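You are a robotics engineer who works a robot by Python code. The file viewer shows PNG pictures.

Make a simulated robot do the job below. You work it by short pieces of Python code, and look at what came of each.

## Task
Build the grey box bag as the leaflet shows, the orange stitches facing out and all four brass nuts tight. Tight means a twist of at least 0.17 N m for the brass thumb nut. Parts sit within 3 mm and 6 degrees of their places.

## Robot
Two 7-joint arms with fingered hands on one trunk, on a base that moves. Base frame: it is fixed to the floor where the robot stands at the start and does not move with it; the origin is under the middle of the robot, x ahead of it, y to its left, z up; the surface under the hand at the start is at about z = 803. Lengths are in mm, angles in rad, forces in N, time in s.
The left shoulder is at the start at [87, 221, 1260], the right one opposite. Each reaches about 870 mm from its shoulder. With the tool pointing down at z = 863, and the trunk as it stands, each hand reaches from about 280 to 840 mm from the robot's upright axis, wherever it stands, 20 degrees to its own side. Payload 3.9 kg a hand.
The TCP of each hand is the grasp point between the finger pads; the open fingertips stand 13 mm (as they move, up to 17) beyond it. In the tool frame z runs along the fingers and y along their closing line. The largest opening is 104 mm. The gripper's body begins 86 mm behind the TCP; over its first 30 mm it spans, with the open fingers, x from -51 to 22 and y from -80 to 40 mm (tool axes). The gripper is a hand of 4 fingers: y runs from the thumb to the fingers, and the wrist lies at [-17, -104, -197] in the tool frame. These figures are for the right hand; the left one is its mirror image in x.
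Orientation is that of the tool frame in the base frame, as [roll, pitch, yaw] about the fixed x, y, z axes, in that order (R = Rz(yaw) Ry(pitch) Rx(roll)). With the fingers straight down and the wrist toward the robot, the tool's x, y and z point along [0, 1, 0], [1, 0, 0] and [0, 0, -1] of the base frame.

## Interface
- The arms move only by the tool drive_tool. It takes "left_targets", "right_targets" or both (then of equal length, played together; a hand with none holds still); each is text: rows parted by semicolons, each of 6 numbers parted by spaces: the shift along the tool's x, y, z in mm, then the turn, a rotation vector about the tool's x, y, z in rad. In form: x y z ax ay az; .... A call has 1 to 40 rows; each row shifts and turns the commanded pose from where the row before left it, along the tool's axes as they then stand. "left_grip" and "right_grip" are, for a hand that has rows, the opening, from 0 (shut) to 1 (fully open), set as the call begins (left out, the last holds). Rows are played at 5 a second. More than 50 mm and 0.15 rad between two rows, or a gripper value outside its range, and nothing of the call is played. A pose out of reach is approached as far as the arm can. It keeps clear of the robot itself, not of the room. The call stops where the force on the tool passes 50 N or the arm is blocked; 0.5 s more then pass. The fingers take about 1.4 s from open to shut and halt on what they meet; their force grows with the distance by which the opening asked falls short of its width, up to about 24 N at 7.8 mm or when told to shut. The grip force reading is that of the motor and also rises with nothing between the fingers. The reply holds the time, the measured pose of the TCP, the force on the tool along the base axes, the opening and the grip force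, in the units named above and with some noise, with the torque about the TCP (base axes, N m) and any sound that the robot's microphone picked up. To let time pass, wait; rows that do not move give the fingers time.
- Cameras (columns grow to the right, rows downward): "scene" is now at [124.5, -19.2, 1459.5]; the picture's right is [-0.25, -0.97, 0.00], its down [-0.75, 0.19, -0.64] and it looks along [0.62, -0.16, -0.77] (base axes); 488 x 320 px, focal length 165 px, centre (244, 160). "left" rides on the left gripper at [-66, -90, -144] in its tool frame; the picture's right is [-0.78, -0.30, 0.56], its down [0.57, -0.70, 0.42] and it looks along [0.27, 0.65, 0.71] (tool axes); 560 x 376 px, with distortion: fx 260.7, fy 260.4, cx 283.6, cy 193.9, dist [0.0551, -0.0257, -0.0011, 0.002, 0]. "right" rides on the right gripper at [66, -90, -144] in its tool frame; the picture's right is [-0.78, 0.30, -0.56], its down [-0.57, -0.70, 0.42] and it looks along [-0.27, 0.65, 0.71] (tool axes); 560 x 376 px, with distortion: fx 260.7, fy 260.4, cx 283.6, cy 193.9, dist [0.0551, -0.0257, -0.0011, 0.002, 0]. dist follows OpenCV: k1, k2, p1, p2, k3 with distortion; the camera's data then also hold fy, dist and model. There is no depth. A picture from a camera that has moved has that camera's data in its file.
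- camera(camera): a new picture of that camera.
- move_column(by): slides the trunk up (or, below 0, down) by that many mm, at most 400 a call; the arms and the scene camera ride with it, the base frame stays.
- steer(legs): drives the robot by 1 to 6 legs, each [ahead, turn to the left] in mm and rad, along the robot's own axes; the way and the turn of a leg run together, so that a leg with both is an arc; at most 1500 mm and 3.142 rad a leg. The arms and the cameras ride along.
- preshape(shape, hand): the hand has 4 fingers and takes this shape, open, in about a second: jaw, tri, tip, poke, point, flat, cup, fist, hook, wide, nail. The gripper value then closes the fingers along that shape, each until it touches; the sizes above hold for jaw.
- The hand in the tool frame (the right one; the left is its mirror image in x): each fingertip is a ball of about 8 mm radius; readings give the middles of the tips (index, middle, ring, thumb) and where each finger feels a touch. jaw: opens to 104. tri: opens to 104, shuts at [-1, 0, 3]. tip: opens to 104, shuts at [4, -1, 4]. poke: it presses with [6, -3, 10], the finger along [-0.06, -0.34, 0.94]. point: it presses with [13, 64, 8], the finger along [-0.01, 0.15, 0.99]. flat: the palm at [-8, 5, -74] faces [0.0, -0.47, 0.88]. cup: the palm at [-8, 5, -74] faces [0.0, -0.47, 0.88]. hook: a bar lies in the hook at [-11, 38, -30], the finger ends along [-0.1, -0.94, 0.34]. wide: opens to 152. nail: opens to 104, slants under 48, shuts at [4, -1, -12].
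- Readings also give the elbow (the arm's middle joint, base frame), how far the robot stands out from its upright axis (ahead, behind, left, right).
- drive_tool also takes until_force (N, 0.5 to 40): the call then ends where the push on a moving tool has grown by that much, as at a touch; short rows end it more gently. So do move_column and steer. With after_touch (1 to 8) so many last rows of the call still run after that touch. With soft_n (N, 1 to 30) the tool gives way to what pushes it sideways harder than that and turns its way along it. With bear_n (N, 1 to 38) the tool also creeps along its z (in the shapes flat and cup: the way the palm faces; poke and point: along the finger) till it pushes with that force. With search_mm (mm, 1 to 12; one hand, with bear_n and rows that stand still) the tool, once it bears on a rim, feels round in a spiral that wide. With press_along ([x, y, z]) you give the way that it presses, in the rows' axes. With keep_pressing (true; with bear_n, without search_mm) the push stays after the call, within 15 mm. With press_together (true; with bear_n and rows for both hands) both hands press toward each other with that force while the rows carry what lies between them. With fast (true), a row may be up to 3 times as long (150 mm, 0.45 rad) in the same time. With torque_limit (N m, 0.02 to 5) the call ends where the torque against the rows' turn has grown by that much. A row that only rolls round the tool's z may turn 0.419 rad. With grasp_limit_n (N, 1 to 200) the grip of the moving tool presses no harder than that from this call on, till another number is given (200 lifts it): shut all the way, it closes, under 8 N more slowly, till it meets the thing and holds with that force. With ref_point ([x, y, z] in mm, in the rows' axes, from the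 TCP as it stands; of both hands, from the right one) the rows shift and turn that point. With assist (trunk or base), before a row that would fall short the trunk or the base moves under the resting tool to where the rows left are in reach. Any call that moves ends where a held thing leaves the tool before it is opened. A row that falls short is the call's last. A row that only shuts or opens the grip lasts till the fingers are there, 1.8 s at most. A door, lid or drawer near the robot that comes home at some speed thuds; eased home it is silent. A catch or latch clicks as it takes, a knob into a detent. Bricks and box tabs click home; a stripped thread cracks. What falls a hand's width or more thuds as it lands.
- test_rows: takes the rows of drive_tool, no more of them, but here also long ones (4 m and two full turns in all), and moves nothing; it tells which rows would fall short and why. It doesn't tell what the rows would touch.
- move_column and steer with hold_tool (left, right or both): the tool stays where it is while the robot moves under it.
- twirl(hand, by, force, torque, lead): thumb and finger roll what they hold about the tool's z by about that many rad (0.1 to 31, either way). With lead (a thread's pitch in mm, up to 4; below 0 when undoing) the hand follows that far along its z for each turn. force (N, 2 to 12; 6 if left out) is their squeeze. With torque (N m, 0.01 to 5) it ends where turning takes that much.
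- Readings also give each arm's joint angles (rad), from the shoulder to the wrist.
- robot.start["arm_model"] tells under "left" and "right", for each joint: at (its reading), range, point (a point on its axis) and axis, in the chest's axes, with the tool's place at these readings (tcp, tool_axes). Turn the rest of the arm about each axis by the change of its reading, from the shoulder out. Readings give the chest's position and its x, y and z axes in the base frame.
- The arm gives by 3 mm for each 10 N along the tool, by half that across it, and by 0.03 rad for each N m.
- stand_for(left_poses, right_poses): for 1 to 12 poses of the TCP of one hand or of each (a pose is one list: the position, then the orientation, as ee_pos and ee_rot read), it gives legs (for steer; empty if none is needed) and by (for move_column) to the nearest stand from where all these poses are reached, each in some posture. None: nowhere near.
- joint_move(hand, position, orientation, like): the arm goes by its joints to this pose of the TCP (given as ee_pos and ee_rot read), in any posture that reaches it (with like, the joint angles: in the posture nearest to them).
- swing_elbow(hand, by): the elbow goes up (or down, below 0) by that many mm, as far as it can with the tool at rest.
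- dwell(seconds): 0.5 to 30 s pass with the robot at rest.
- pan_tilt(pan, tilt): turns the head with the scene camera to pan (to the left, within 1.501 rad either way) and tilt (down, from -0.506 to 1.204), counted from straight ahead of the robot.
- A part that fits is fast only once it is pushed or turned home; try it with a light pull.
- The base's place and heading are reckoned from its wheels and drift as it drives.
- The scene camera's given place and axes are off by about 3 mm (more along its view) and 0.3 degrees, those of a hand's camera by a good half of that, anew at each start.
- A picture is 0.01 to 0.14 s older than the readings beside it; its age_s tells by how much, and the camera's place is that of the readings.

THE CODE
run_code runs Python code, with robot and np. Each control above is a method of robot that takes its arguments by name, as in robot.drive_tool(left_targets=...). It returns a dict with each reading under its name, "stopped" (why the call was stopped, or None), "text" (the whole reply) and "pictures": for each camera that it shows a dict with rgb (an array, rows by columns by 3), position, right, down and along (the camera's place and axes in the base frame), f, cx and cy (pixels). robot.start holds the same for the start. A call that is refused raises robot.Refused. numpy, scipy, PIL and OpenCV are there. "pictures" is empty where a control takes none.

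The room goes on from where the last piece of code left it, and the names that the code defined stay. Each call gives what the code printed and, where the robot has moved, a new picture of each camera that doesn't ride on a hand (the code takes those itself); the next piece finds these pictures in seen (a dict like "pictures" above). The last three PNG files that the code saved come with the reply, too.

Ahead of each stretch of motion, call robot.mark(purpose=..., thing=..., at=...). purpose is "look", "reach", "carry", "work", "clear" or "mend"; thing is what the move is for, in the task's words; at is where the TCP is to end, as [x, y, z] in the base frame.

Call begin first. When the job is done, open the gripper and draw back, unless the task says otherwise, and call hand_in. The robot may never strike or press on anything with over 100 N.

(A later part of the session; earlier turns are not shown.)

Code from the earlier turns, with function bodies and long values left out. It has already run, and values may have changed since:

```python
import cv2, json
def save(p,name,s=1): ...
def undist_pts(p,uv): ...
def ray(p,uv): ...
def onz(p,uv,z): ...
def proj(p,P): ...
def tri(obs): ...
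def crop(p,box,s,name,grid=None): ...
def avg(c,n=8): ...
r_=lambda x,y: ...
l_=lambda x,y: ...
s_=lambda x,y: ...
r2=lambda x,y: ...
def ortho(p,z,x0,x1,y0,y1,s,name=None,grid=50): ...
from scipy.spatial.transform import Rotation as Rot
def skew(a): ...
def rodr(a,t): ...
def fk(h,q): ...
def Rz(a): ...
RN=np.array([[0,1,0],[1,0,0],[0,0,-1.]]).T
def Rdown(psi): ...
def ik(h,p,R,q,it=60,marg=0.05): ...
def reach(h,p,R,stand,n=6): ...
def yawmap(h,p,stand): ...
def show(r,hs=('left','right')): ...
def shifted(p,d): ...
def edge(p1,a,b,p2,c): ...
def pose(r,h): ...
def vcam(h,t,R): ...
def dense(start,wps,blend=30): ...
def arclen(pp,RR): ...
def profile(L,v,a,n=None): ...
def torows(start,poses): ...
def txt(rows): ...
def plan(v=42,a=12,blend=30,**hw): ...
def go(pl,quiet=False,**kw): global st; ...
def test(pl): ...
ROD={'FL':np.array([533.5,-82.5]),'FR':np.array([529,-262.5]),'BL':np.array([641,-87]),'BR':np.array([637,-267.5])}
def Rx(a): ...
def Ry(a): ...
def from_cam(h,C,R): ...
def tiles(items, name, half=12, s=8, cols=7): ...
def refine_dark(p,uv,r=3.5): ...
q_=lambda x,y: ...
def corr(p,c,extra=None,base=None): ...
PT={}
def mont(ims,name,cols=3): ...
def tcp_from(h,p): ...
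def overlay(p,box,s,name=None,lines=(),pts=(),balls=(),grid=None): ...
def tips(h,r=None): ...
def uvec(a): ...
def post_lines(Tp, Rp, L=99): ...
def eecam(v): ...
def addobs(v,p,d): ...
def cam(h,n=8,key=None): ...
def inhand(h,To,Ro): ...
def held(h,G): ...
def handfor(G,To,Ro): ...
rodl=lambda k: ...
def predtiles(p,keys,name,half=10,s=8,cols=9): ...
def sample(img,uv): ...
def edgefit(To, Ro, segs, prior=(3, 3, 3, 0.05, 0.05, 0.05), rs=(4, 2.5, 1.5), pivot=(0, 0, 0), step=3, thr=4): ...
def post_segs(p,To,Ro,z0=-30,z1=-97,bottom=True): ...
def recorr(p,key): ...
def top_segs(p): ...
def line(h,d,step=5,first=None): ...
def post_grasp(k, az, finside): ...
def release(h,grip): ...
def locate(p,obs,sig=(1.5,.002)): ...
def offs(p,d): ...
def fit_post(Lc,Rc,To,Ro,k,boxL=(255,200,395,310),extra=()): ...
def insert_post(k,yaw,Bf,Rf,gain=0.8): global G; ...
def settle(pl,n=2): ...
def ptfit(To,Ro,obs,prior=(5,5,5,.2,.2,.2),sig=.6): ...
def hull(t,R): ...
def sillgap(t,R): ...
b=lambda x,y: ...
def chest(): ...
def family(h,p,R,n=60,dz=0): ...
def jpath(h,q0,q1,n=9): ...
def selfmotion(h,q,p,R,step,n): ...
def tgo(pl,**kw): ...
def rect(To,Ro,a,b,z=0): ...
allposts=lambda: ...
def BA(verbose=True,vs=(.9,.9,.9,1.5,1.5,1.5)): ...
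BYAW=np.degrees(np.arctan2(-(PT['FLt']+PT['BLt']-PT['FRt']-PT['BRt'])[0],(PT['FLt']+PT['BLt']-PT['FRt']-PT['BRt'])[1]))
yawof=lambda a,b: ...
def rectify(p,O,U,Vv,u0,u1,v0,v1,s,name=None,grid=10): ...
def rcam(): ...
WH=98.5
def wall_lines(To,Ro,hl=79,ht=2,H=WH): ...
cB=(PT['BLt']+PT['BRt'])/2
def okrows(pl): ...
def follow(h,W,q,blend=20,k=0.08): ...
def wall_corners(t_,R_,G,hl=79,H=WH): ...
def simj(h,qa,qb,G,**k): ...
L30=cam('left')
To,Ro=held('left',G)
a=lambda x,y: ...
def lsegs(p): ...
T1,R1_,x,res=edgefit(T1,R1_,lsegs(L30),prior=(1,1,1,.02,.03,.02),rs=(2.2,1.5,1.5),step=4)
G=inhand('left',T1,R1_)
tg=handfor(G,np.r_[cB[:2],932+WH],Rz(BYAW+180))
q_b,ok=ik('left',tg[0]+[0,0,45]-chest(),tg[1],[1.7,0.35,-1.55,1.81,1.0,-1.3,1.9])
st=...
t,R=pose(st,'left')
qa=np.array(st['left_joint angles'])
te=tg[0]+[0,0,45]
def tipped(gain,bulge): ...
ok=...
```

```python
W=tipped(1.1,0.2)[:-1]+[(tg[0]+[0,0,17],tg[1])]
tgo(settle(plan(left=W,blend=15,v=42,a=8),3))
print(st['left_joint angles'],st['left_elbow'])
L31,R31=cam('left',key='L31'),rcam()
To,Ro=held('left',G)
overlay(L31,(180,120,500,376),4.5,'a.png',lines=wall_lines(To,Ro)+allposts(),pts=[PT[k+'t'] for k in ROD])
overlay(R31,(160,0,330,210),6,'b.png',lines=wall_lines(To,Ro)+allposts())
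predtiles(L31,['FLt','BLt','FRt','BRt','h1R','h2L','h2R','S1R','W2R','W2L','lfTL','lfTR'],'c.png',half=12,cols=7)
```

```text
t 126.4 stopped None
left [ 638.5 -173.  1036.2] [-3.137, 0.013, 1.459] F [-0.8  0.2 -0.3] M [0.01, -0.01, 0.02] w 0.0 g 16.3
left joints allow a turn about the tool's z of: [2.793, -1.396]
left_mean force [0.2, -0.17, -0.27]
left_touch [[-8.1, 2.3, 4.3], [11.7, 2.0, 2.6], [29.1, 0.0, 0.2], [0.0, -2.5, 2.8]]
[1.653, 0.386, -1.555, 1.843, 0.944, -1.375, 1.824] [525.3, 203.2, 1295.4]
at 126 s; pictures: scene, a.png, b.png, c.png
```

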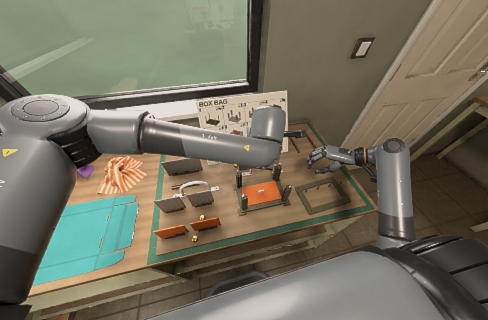

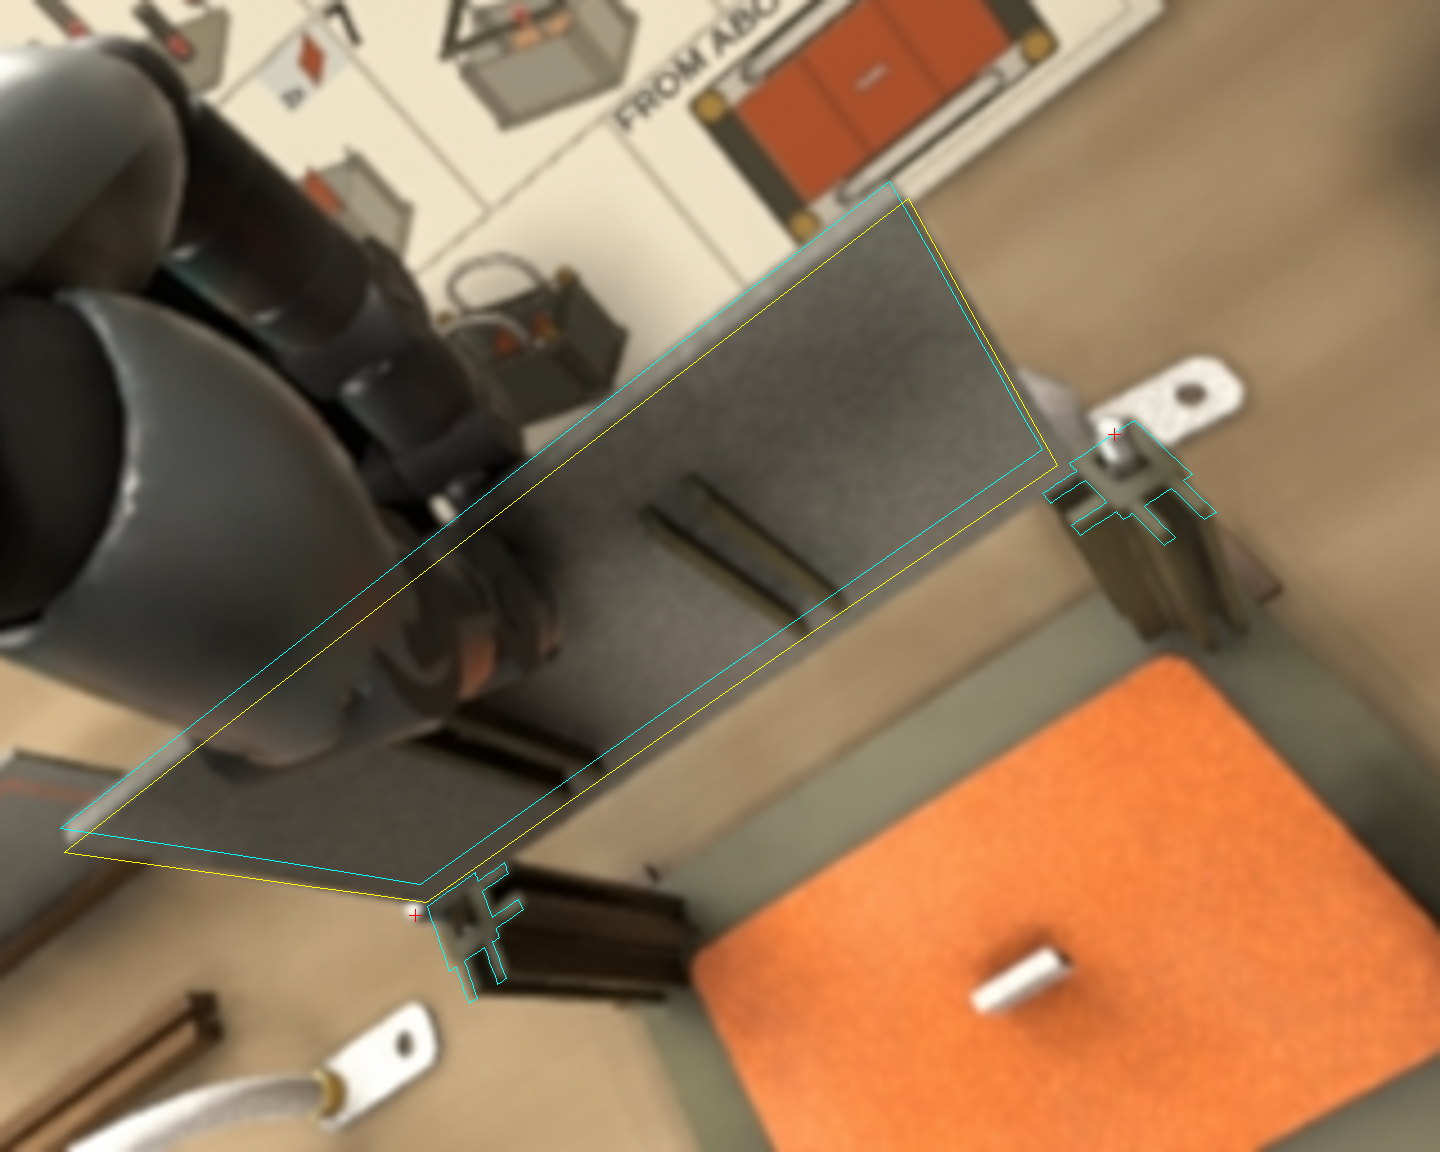

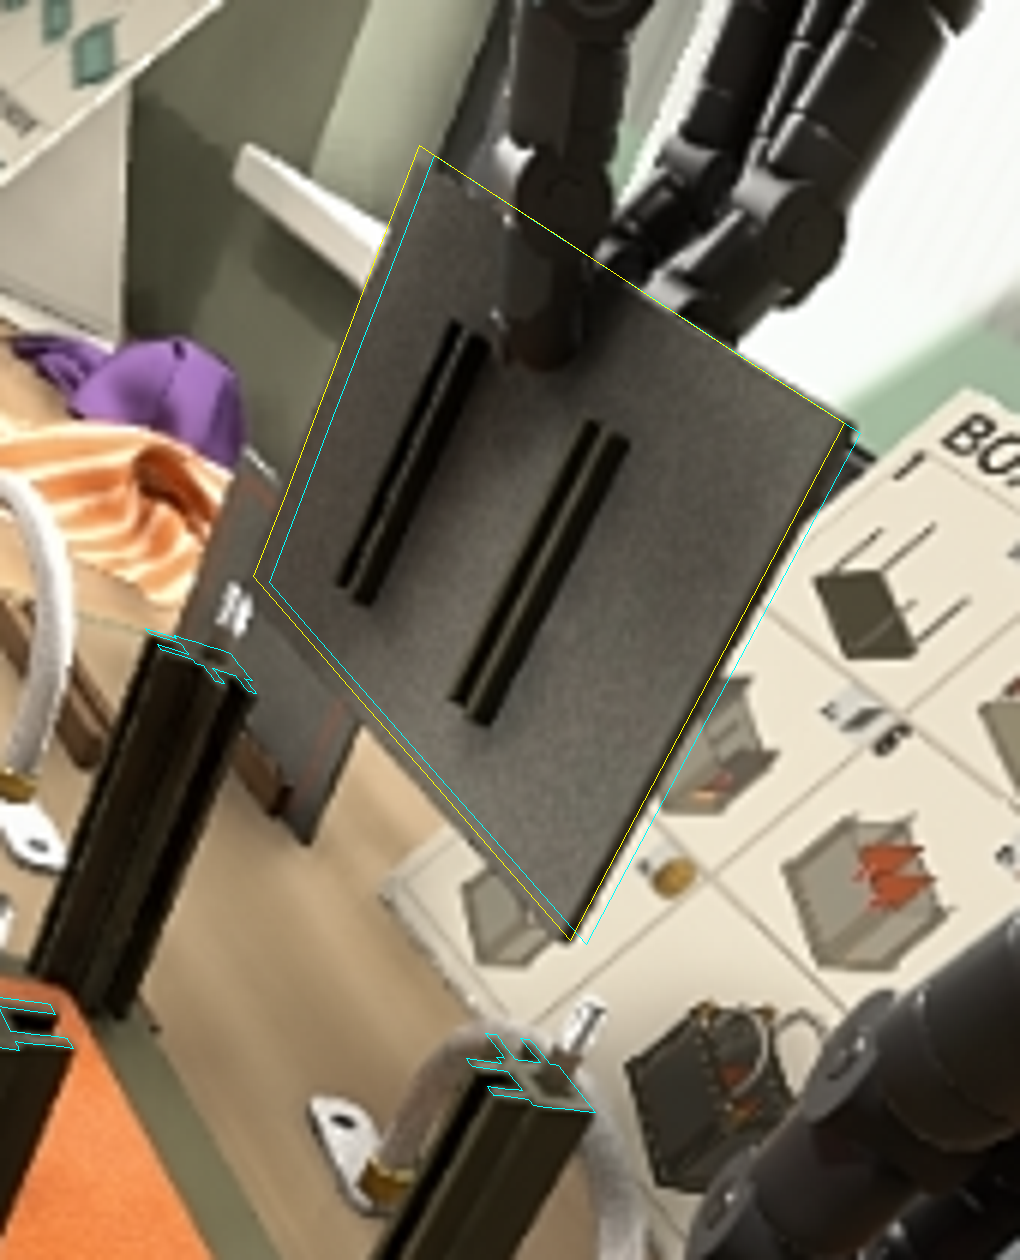

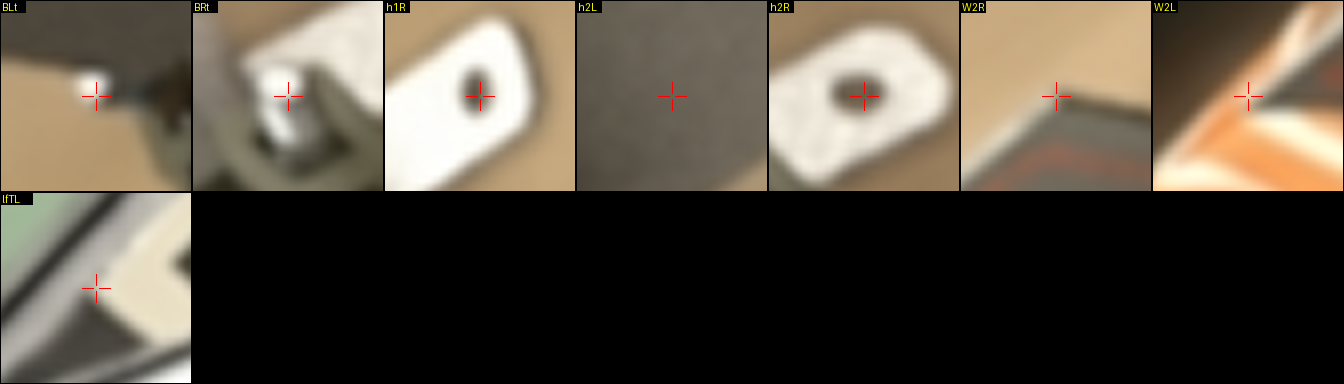

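```python
L31c=locate(L31,offs(L31,{'BLt':(-5,-8),'BRt':(-7,-10),'h1R':(-4,-5),'h2R':(-5,-2),'W2R':(-2,-2),'W2L':(-2,5),'lfTL':(0,0)}))
def rsegs(p): return [(p,[2,-76,-WH],[2,76,-WH]),(p,[2,-79,-25],[2,-79,-92]),(p,[-2,79,-8],[-2,79,-92]),(p,[2,79,-8],[2,79,-92]),(p,[2,50,0],[2,76,0])]
def report(Tf,Rf,c,yaw,hl=79,H=WH):
    Rb=Rz(yaw); out=[Rb.T@(Tf+Rf@[0,s*hl,-H]-np.r_[c[:2],924]) for s in (-1,1)]
    print('ends (across,along,up)',out[0]+[0,hl,0],out[1]-[0,hl,0],'rot',Rot.from_matrix(Rb.T@Rf).as_euler('xyz',degrees=True))
T1,R1_,x,res=edgefit(To,Ro@Ry(-1.3),lsegs(L31c)+rsegs(R31),prior=(2,2,2,.03,.03,.03),rs=(2.2,1.5,1.2),step=4); print(res)
report(T1,R1_,cB,BYAW+180)
mont([overlay(L31c,(180,140,460,350),3.4,lines=wall_lines(T1,R1_)+allposts()),overlay(R31,(175,10,315,200),4.5,lines=wall_lines(T1,R1_))],'a.png',2)
```

```text
locate [-1.21  0.26 -0.36 -0.32 -0.91 -1.61] [0.28 0.27 0.36 0.31 0.02 0.71 0.2 ]
[(23, 0.29), (19, -0.4), (15, 0.08), (13, -0.29), (37, 0.14), (17, -0.47), (12, 0.05), (19, -0.2), (21, 0.22), (4, 0.29)]
ends (across,along,up) [ 2.54 -0.37 21.73] [ 3.85 -0.41 25.37] rot [ 1.32 -2.55 -0.53]
at 126 s; pictures: a.png
```

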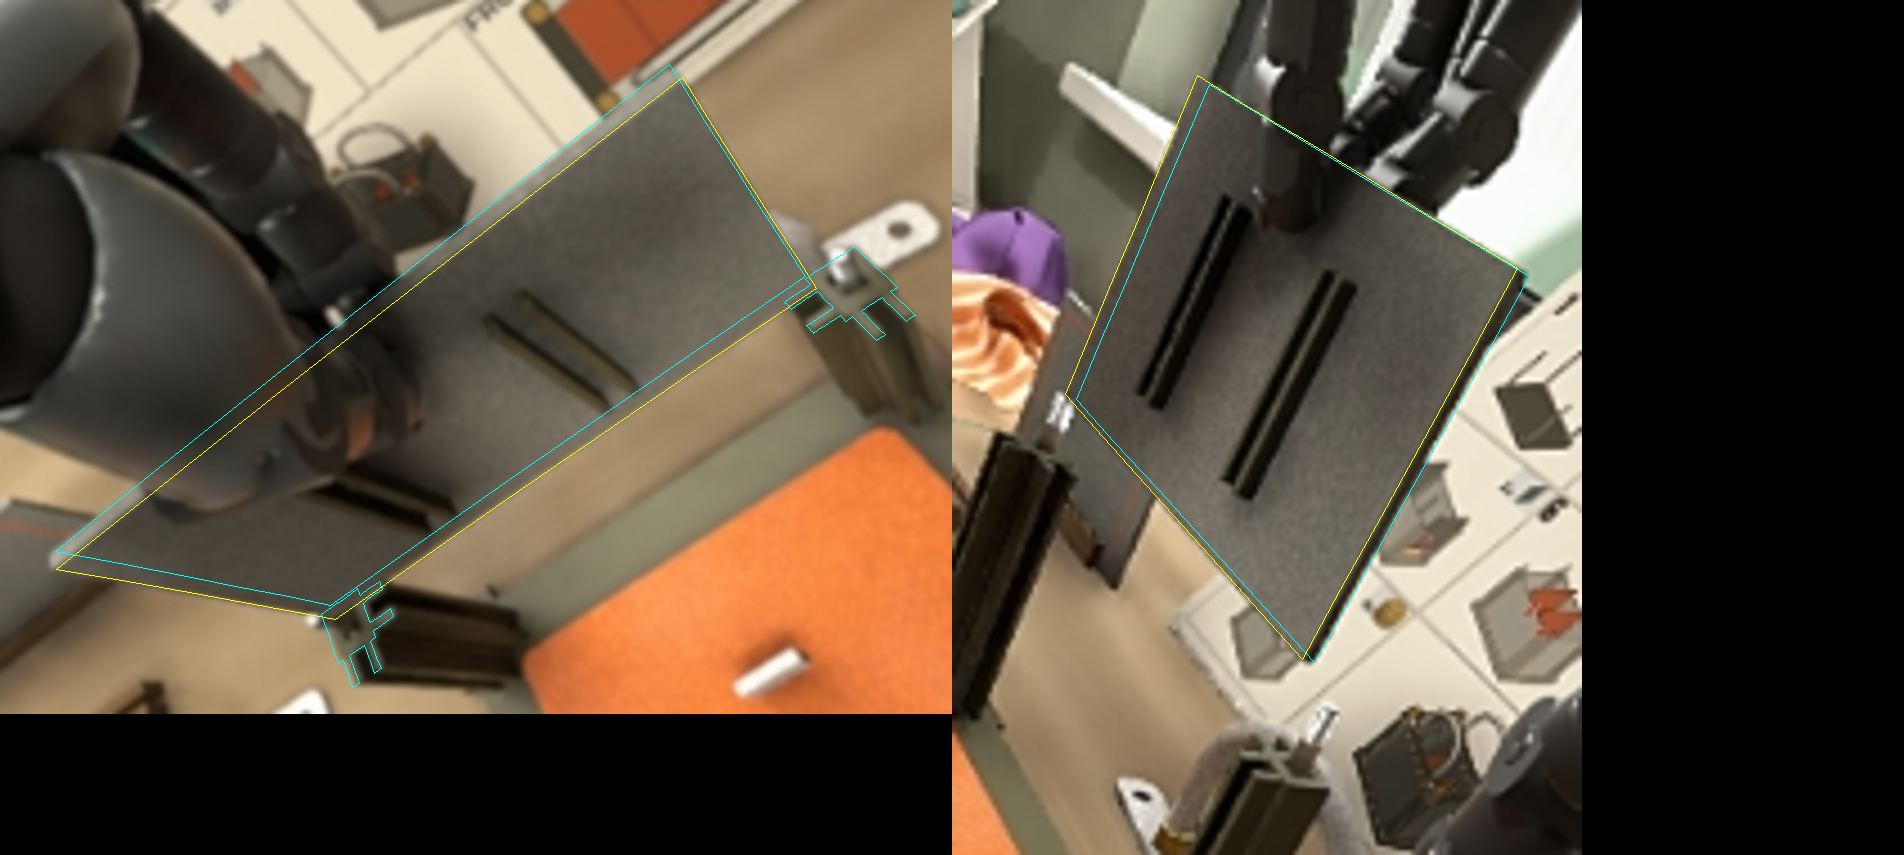

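```python
G=inhand('left',T1,R1_)
tg=handfor(G,np.r_[cB[:2],927.5+WH],Rz(BYAW+180))
tgo(settle(plan(left=[(tg[0]+[0,0,10],tg[1]),tg],v=10,a=6,blend=3),2))
L32,R32=cam('left',key='L32'),rcam()
To,Ro=held('left',G)
predtiles(L32,['FLt','BLt','FRt','BRt','h1R','h2R','S1R','W2R','W2L','lfTL'],'c.png',half=12,cols=7)
T1,R1_,x,res=edgefit(To,Ro,lsegs(L32)+rsegs(R32),prior=(2,2,2,.03,.03,.03),rs=(2.2,1.5,1.2),step=4); print(res)
report(T1,R1_,cB,BYAW+180)
def endviews(Lc,Rc,lines,ks,name,s=12,hw=22):
    ims=[]
    for p in (Lc,Rc):
        for k in ks:
            u=proj(p,np.r_[PT[k+'t'][:2]*.92+.08*np.mean([PT[j+'t'][:2] for j in ks],0),927])[0].astype(int)
            ims.append(overlay(p,(u[0]-hw,u[1]-hw,u[0]+hw,u[1]+hw),s,lines=lines))
    mont(ims,name,2)
endviews(L32,R32,wall_lines(T1,R1_)+allposts(),('BL','BR'),'a.png')
```

```text
t 127.7 stopped None
left [ 637.9 -176.5 1014.3] [3.107, -0.013, 1.464] F [ 0.1 -0.4 -0.6] M [-0.02, 0.02, -0.03] w 0.0 g 16.3
left joints allow a turn about the tool's z of: [1.222, -1.396]
left_mean force [0.13, -0.08, -0.23]
left_touch [[-8.4, 2.5, 3.1], [11.4, 1.3, 3.0], [30.1, -0.2, -0.2], [-0.3, -2.1, 2.6]]
[(23, 0.19), (20, -0.38), (15, 0.1), (11, -0.1), (40, 0.12), (15, -0.85), (12, -0.2), (19, -0.17), (19, 0.13), (4, 0.12)]
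ends (across,along,up) [-0.87  1.1   2.6 ] [-0.08  1.1   2.77] rot [ 0.06 -0.18 -0.29]
at 128 s; pictures: scene, c.png, a.png
```

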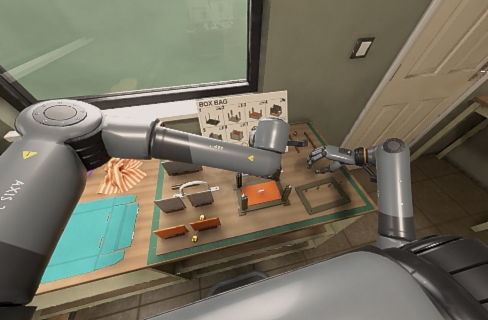

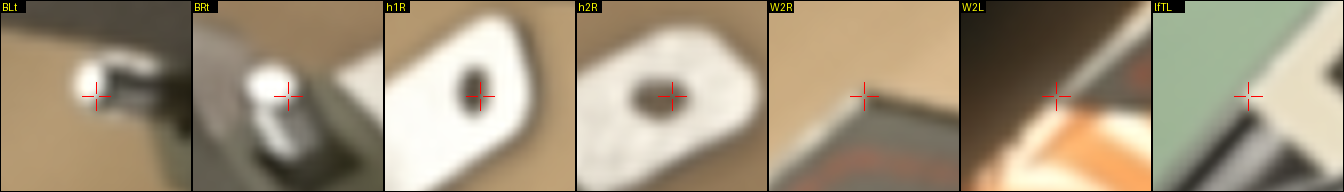

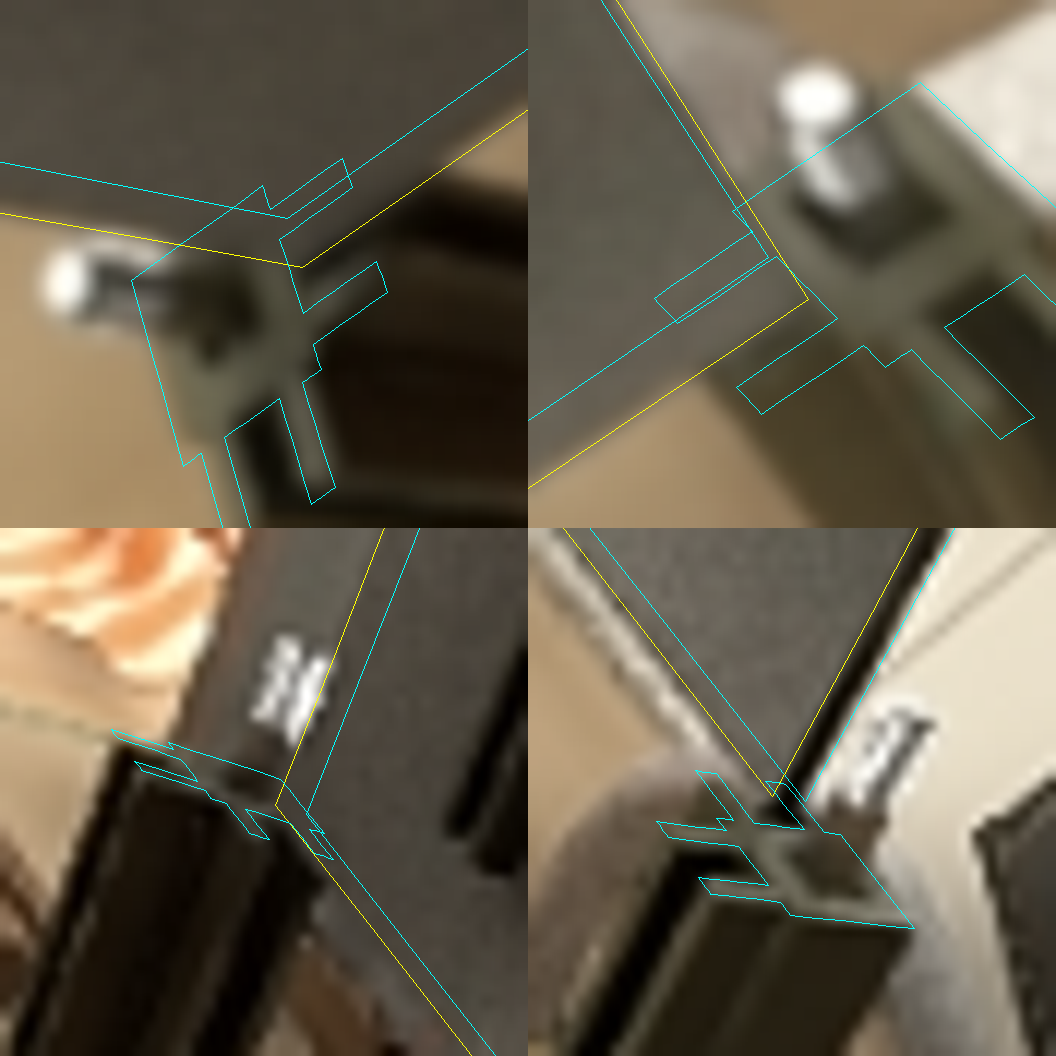

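```python
L32c=locate(L32,offs(L32,{'BLt':(-5,-10),'BRt':(-17,-11),'h1R':(-7,-6),'h2R':(-12,1),'W2R':(-3,-2),'W2L':(-4,2),'lfTL':(1,0)}))
T1,R1_,x,res=edgefit(To,Ro,lsegs(L32c)+rsegs(R32),prior=(2,2,2,.03,.03,.03),rs=(2.2,1.5,1.2),step=4); print(res)
report(T1,R1_,cB,BYAW+180)
endviews(L32c,R32,wall_lines(T1,R1_)+allposts(),('BL','BR'),'a.png')
```

```text
locate [-1.86  0.03  0.08 -1.32 -1.08 -1.89] [0.17 0.44 0.33 0.53 0.07 0.48 0.18]
[(23, 0.13), (20, -0.46), (15, -0.11), (11, -0.39), (39, 0.03), (16, 0.01), (12, 0.38), (19, -0.03), (19, 0.28), (4, 0.95)]
ends (across,along,up) [0.41 1.73 2.15] [0.81 1.72 2.08] rot [-0.02 -0.18 -0.15]
at 128 s; pictures: a.png
```

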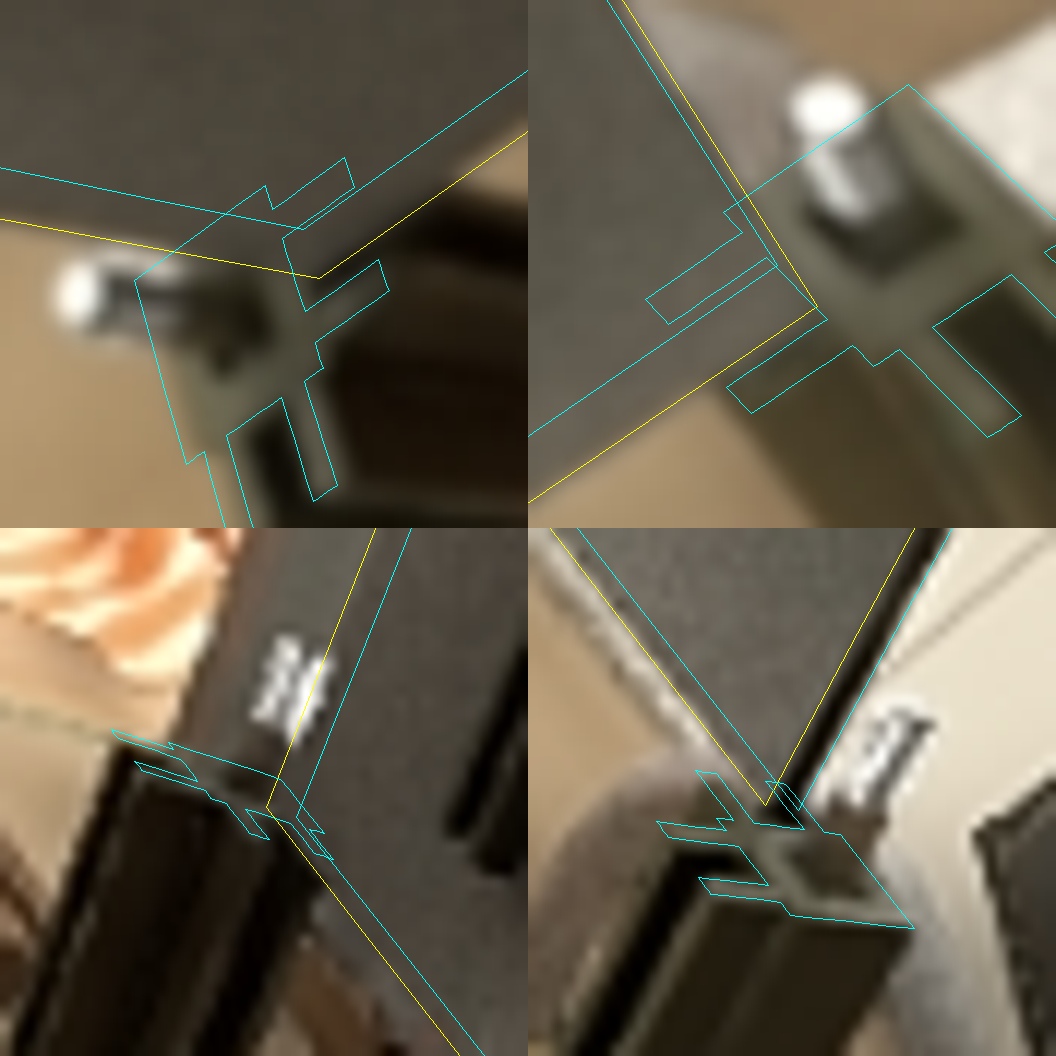

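```python
def insert_wall(T1,R1_,c,yaw,ztop,zend,H=WH,force=3,thing='long wall',h='left'):
    global G
    G=inhand(h,T1,R1_); zb=(T1+R1_@[0,0,-H])[2]
    f0=handfor(G,np.r_[c[:2],zb+H],Rz(yaw)); t,R=pose(st,h)
    robot.mark(purpose='carry',thing=thing,at=(f0[0]-[0,0,zb-zend]).tolist())
    ds=np.r_[1.5,3,3,np.full(int(np.ceil((zb-zend+2.5-7.5)/5)),5.)]; ds[3:]*=(zb-zend+2.5-7.5)/ds[3:].sum()
    P=[f0]+[(f0[0]-[0,0,d],f0[1]) for d in np.cumsum(ds)]
    tgo({h+'_targets':txt(torows((t,R),P))},until_force=force)
    To,Ro=held(h,G); print('bottom',To+Ro@[0,0,-H])
insert_wall(T1,R1_,cB,BYAW+180,924,824.5)
L33,R33=cam('left'),rcam()
To,Ro=held('left',G)
mont([overlay(L33,(170,120,500,376),3),overlay(R33,(120,60,310,280),3.5)],'a.png',2)
```

```text
t 129.1 stopped stopped in row 4 (left hand): the force on the tool changed by as much as was asked; the commanded pose now lies on the row's line, as far along as the tool got
left [ 637.2 -174.3 1013. ] [3.108, -0.014, 1.465] F [-0.7  0.3  0.7] M [0.02, 0.03, 0.02] w 0.0 g 16.0
left joints allow a turn about the tool's z of: [1.222, -1.396]
stopped in row 4 (left hand): the force on the tool changed by as much as was asked; the commanded pose now lies on the row's line, as far along as the tool got
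left_touch [[-8.2, 1.7, 4.1], [10.6, 1.6, 3.3], [28.4, 0.3, -0.2], [0.1, -1.7, 2.9]]
bottom [ 635.98 -174.78  924.81]
at 129 s; pictures: scene, a.png
```

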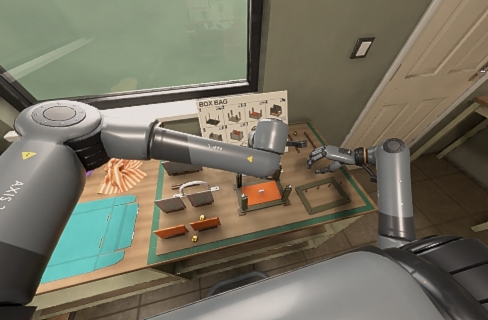

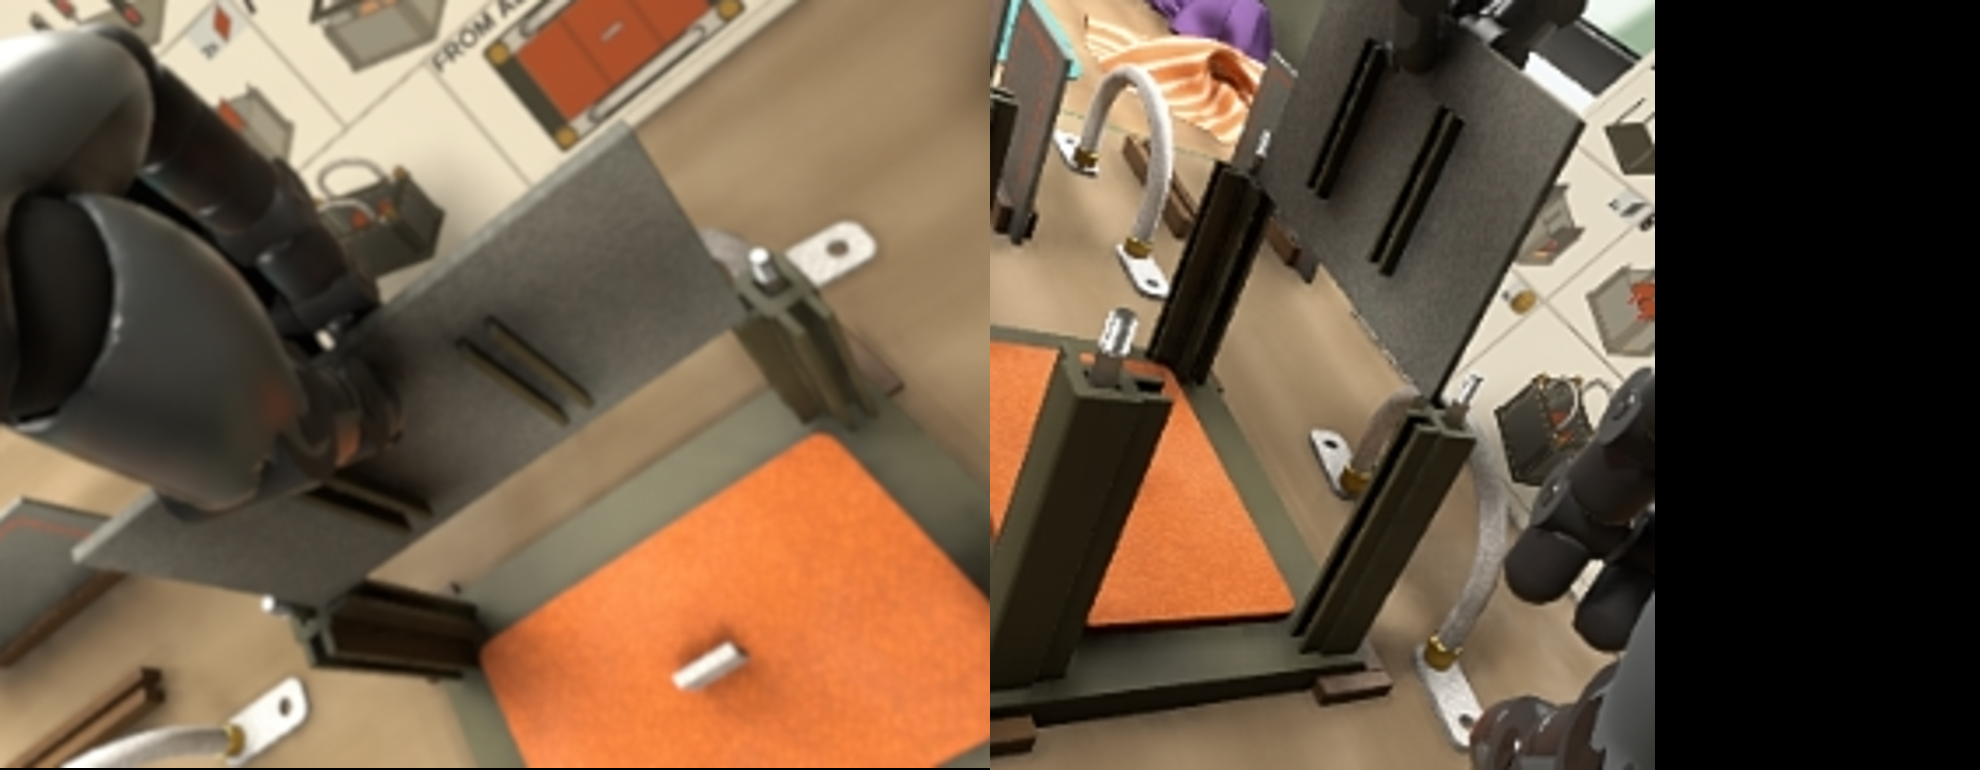

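```python
def track(p0,p1,keys,r=7):
    # p0: located view, p1: new view; follow patches round known points
    g0=cv2.cvtColor(p0['rgb'],cv2.COLOR_RGB2GRAY).astype(np.float32); g1=cv2.cvtColor(p1['rgb'],cv2.COLOR_RGB2GRAY).astype(np.float32); o={}
    s=np.arange(-r,r+.1,.5); U,W_=np.meshgrid(s,s); s2=np.arange(-r-4,r+4.1,.5); U2,W2=np.meshgrid(s2,s2)
    for k in keys:
        P=PT[k]; d=P-p0['position']; dist=np.linalg.norm(d); mm=dist/260
        a_=p0['right']*mm; b_=p0['down']*mm
        Q=lambda U,W_:(P+U[...,None]*a_+W_[...,None]*b_).reshape(-1,3)
        A=sample(g0,proj(p0,Q(U,W_)).reshape(*U.shape,2)); B=sample(g1,proj(p1,Q(U2,W2)).reshape(*U2.shape,2))
        M=cv2.matchTemplate(B,A,cv2.TM_CCOEFF_NORMED); M=cv2.resize(M,None,fx=5,fy=5,interpolation=cv2.INTER_CUBIC); _,mx,_,loc=cv2.minMaxLoc(M)
        dx=((loc[0]+.5)/5-.5)*.5-4; dy=((loc[1]+.5)/5-.5)*.5-4
        if mx>.8: o[k]=proj(p1,P+dx*a_+dy*b_)[0]
    print('tracked',list(o)); return o
L33c=locate(L33,track(L32c,L33,['BLt','BRt','h1R','h2R','W2R','W2L','lfTL']))
T1,R1_,x,res=edgefit(To,Ro,lsegs(L33c)+rsegs(R33),prior=(2,2,2,.03,.03,.03),rs=(2.2,1.5,1.2),step=4); print(res)
report(T1,R1_,cB,BYAW+180)
endviews(L33c,R33,wall_lines(T1,R1_)+allposts(),('BL','BR'),'a.png')
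endviews(L33c,R33,[],('BL','BR'),'b.png')
```

```text
tracked ['BLt', 'BRt', 'h1R', 'h2R', 'W2R', 'W2L', 'lfTL']
locate [-1.12 -0.36 -0.05 -0.45 -0.3  -1.65] [0.11 0.18 0.28 0.16 0.37 0.23 0.26]
[(23, 0.18), (17, -0.3), (11, 0.02), (13, -0.15), (40, 0.01), (19, -0.07), (11, 0.15), (19, -0.09), (19, 0.3)]
ends (across,along,up) [ 0.88 -0.92  1.52] [ 1.19 -0.92  0.56] rot [-0.35 -0.23 -0.11]
at 129 s; pictures: a.png, b.png
```

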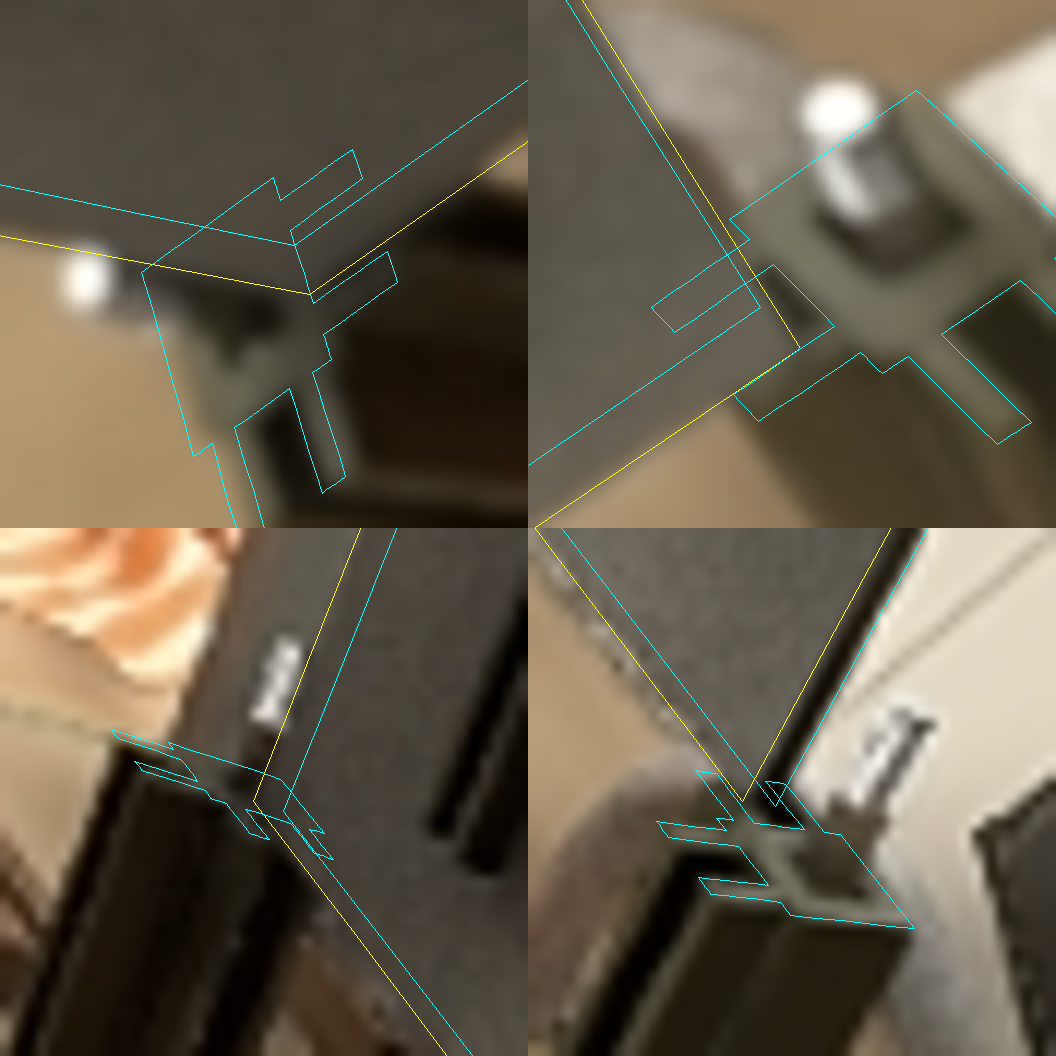

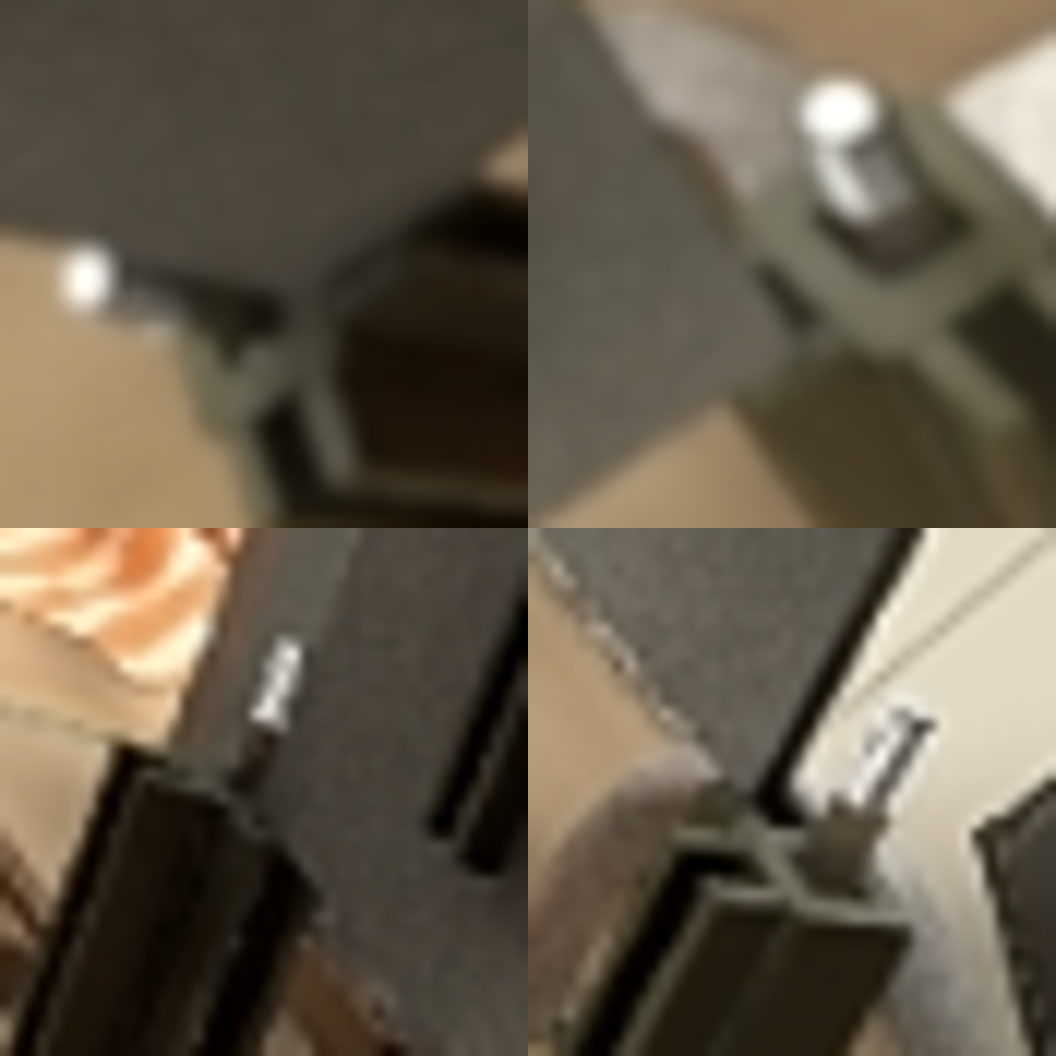

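```python
go(settle(line('left',[1.2,-0.9,0.5]),1))
L34,R34=cam('left'),rcam(); To,Ro=held('left',G)
L34c=locate(L34,track(L32c,L34,['BLt','BRt','h1R','h2R','W2R','W2L','lfTL']))
T1,R1_,x,res=edgefit(To,Ro,lsegs(L34c)+rsegs(R34),prior=(2,2,2,.03,.03,.03),rs=(2.2,1.5,1.2),step=4); print(res)
report(T1,R1_,cB,BYAW+180)
endviews(L34c,R34,[],('BL','BR'),'b.png',s=10)
```

```text
t 129.5 stopped None
left [ 638.  -176.  1014.5] [3.108, -0.014, 1.465] F [-0.5 -0.7  0.1] M [-0.01, 0.02, 0.01] w 0.0 g 16.0
left joints allow a turn about the tool's z of: [1.222, -1.396]
left_touch [[-8.0, 1.3, 3.4], [11.3, 1.6, 2.9], [30.0, -0.4, 0.4], [1.4, -2.0, 3.2]]
tracked ['BLt', 'BRt', 'h1R', 'h2R', 'W2R', 'W2L', 'lfTL']
locate [-0.26  1.04 -0.95 -1.3  -0.07 -1.82] [0.26 0.14 0.26 0.15 0.09 0.21 0.14]
[(23, 0.12), (21, -0.4), (12, -0.1), (12, -0.29), (40, 0.06), (19, -0.13), (10, 0.23), (19, -0.07), (19, 0.27), (4, 0.71)]
ends (across,along,up) [-0.93  0.02  1.36] [-0.37  0.01  1.42] rot [ 0.02 -0.19 -0.2 ]
at 130 s; pictures: scene, b.png
```

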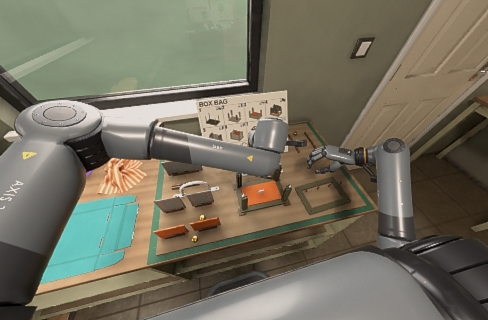

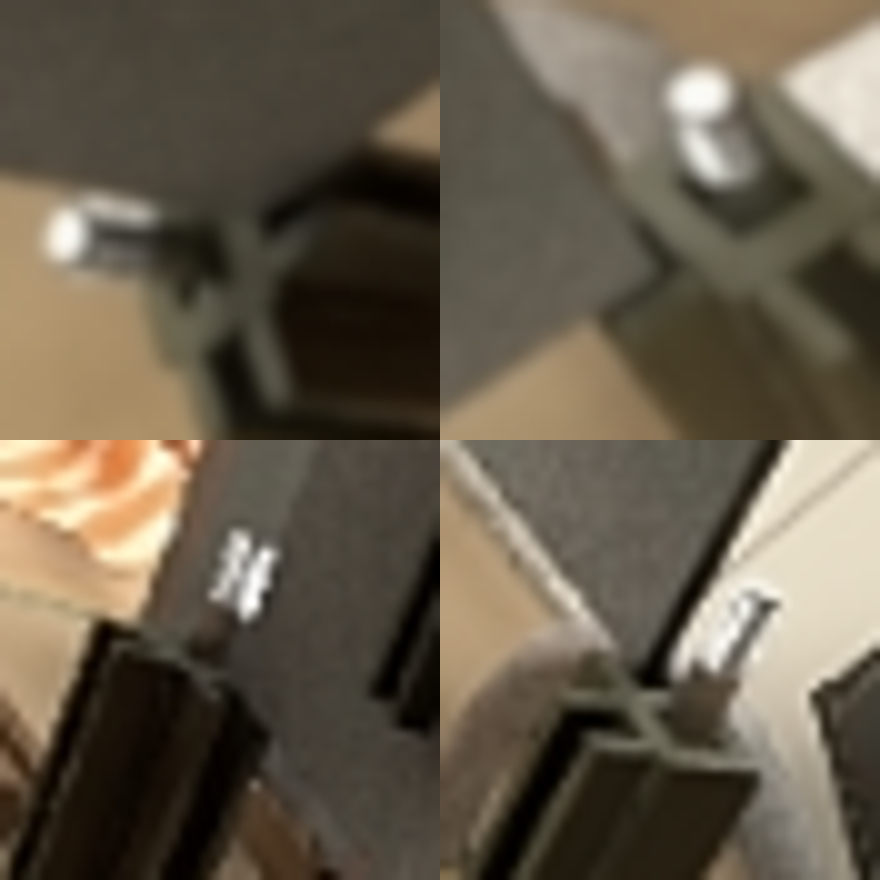

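```python
G=inhand('left',T1,R1_)
def down(h,dist,dxy=(0,0),first=(1.5,2,3),step=5,**kw):
    t,R=pose(st,h); first=list(first); n=int(np.ceil((dist-sum(first))/step)); ds=np.cumsum(first+[(dist-sum(first))/n]*n)
    P=[(t+[dxy[0],dxy[1],-d],R) for d in ds]
    return tgo({h+'_targets':txt(torows((t,R),P))},**kw)
down('left',103.5,(-0.2,0),until_force=3)
To,Ro=held('left',G); print(To+Ro@[0,0,-WH])
L35,R35=cam('left'),rcam()
mont([overlay(L35,(170,120,500,376),3),overlay(R35,(120,60,310,280),3.5)],'a.png',2)
```

```text
t 131.1 stopped stopped in row 5 (left hand): the force on the tool changed by as much as was asked; the commanded pose now lies on the row's line, as far along as the tool got
left [ 638.8 -175.6 1006.2] [3.108, -0.012, 1.465] F [0.1 0.2 2. ] M [-0.08, -0.01, 0.01] w 0.0 g 15.9
left joints allow a turn about the tool's z of: [1.222, -1.396]
stopped in row 5 (left hand): the force on the tool changed by as much as was asked; the commanded pose now lies on the row's line, as far along as the tool got
left_touch [[-7.7, 2.5, 2.9], [10.7, 1.1, 2.4], [29.9, -0.3, 0.9], [1.2, -2.0, 2.9]]
[ 638.85 -175.19  917.09]
at 131 s; pictures: scene, a.png
```

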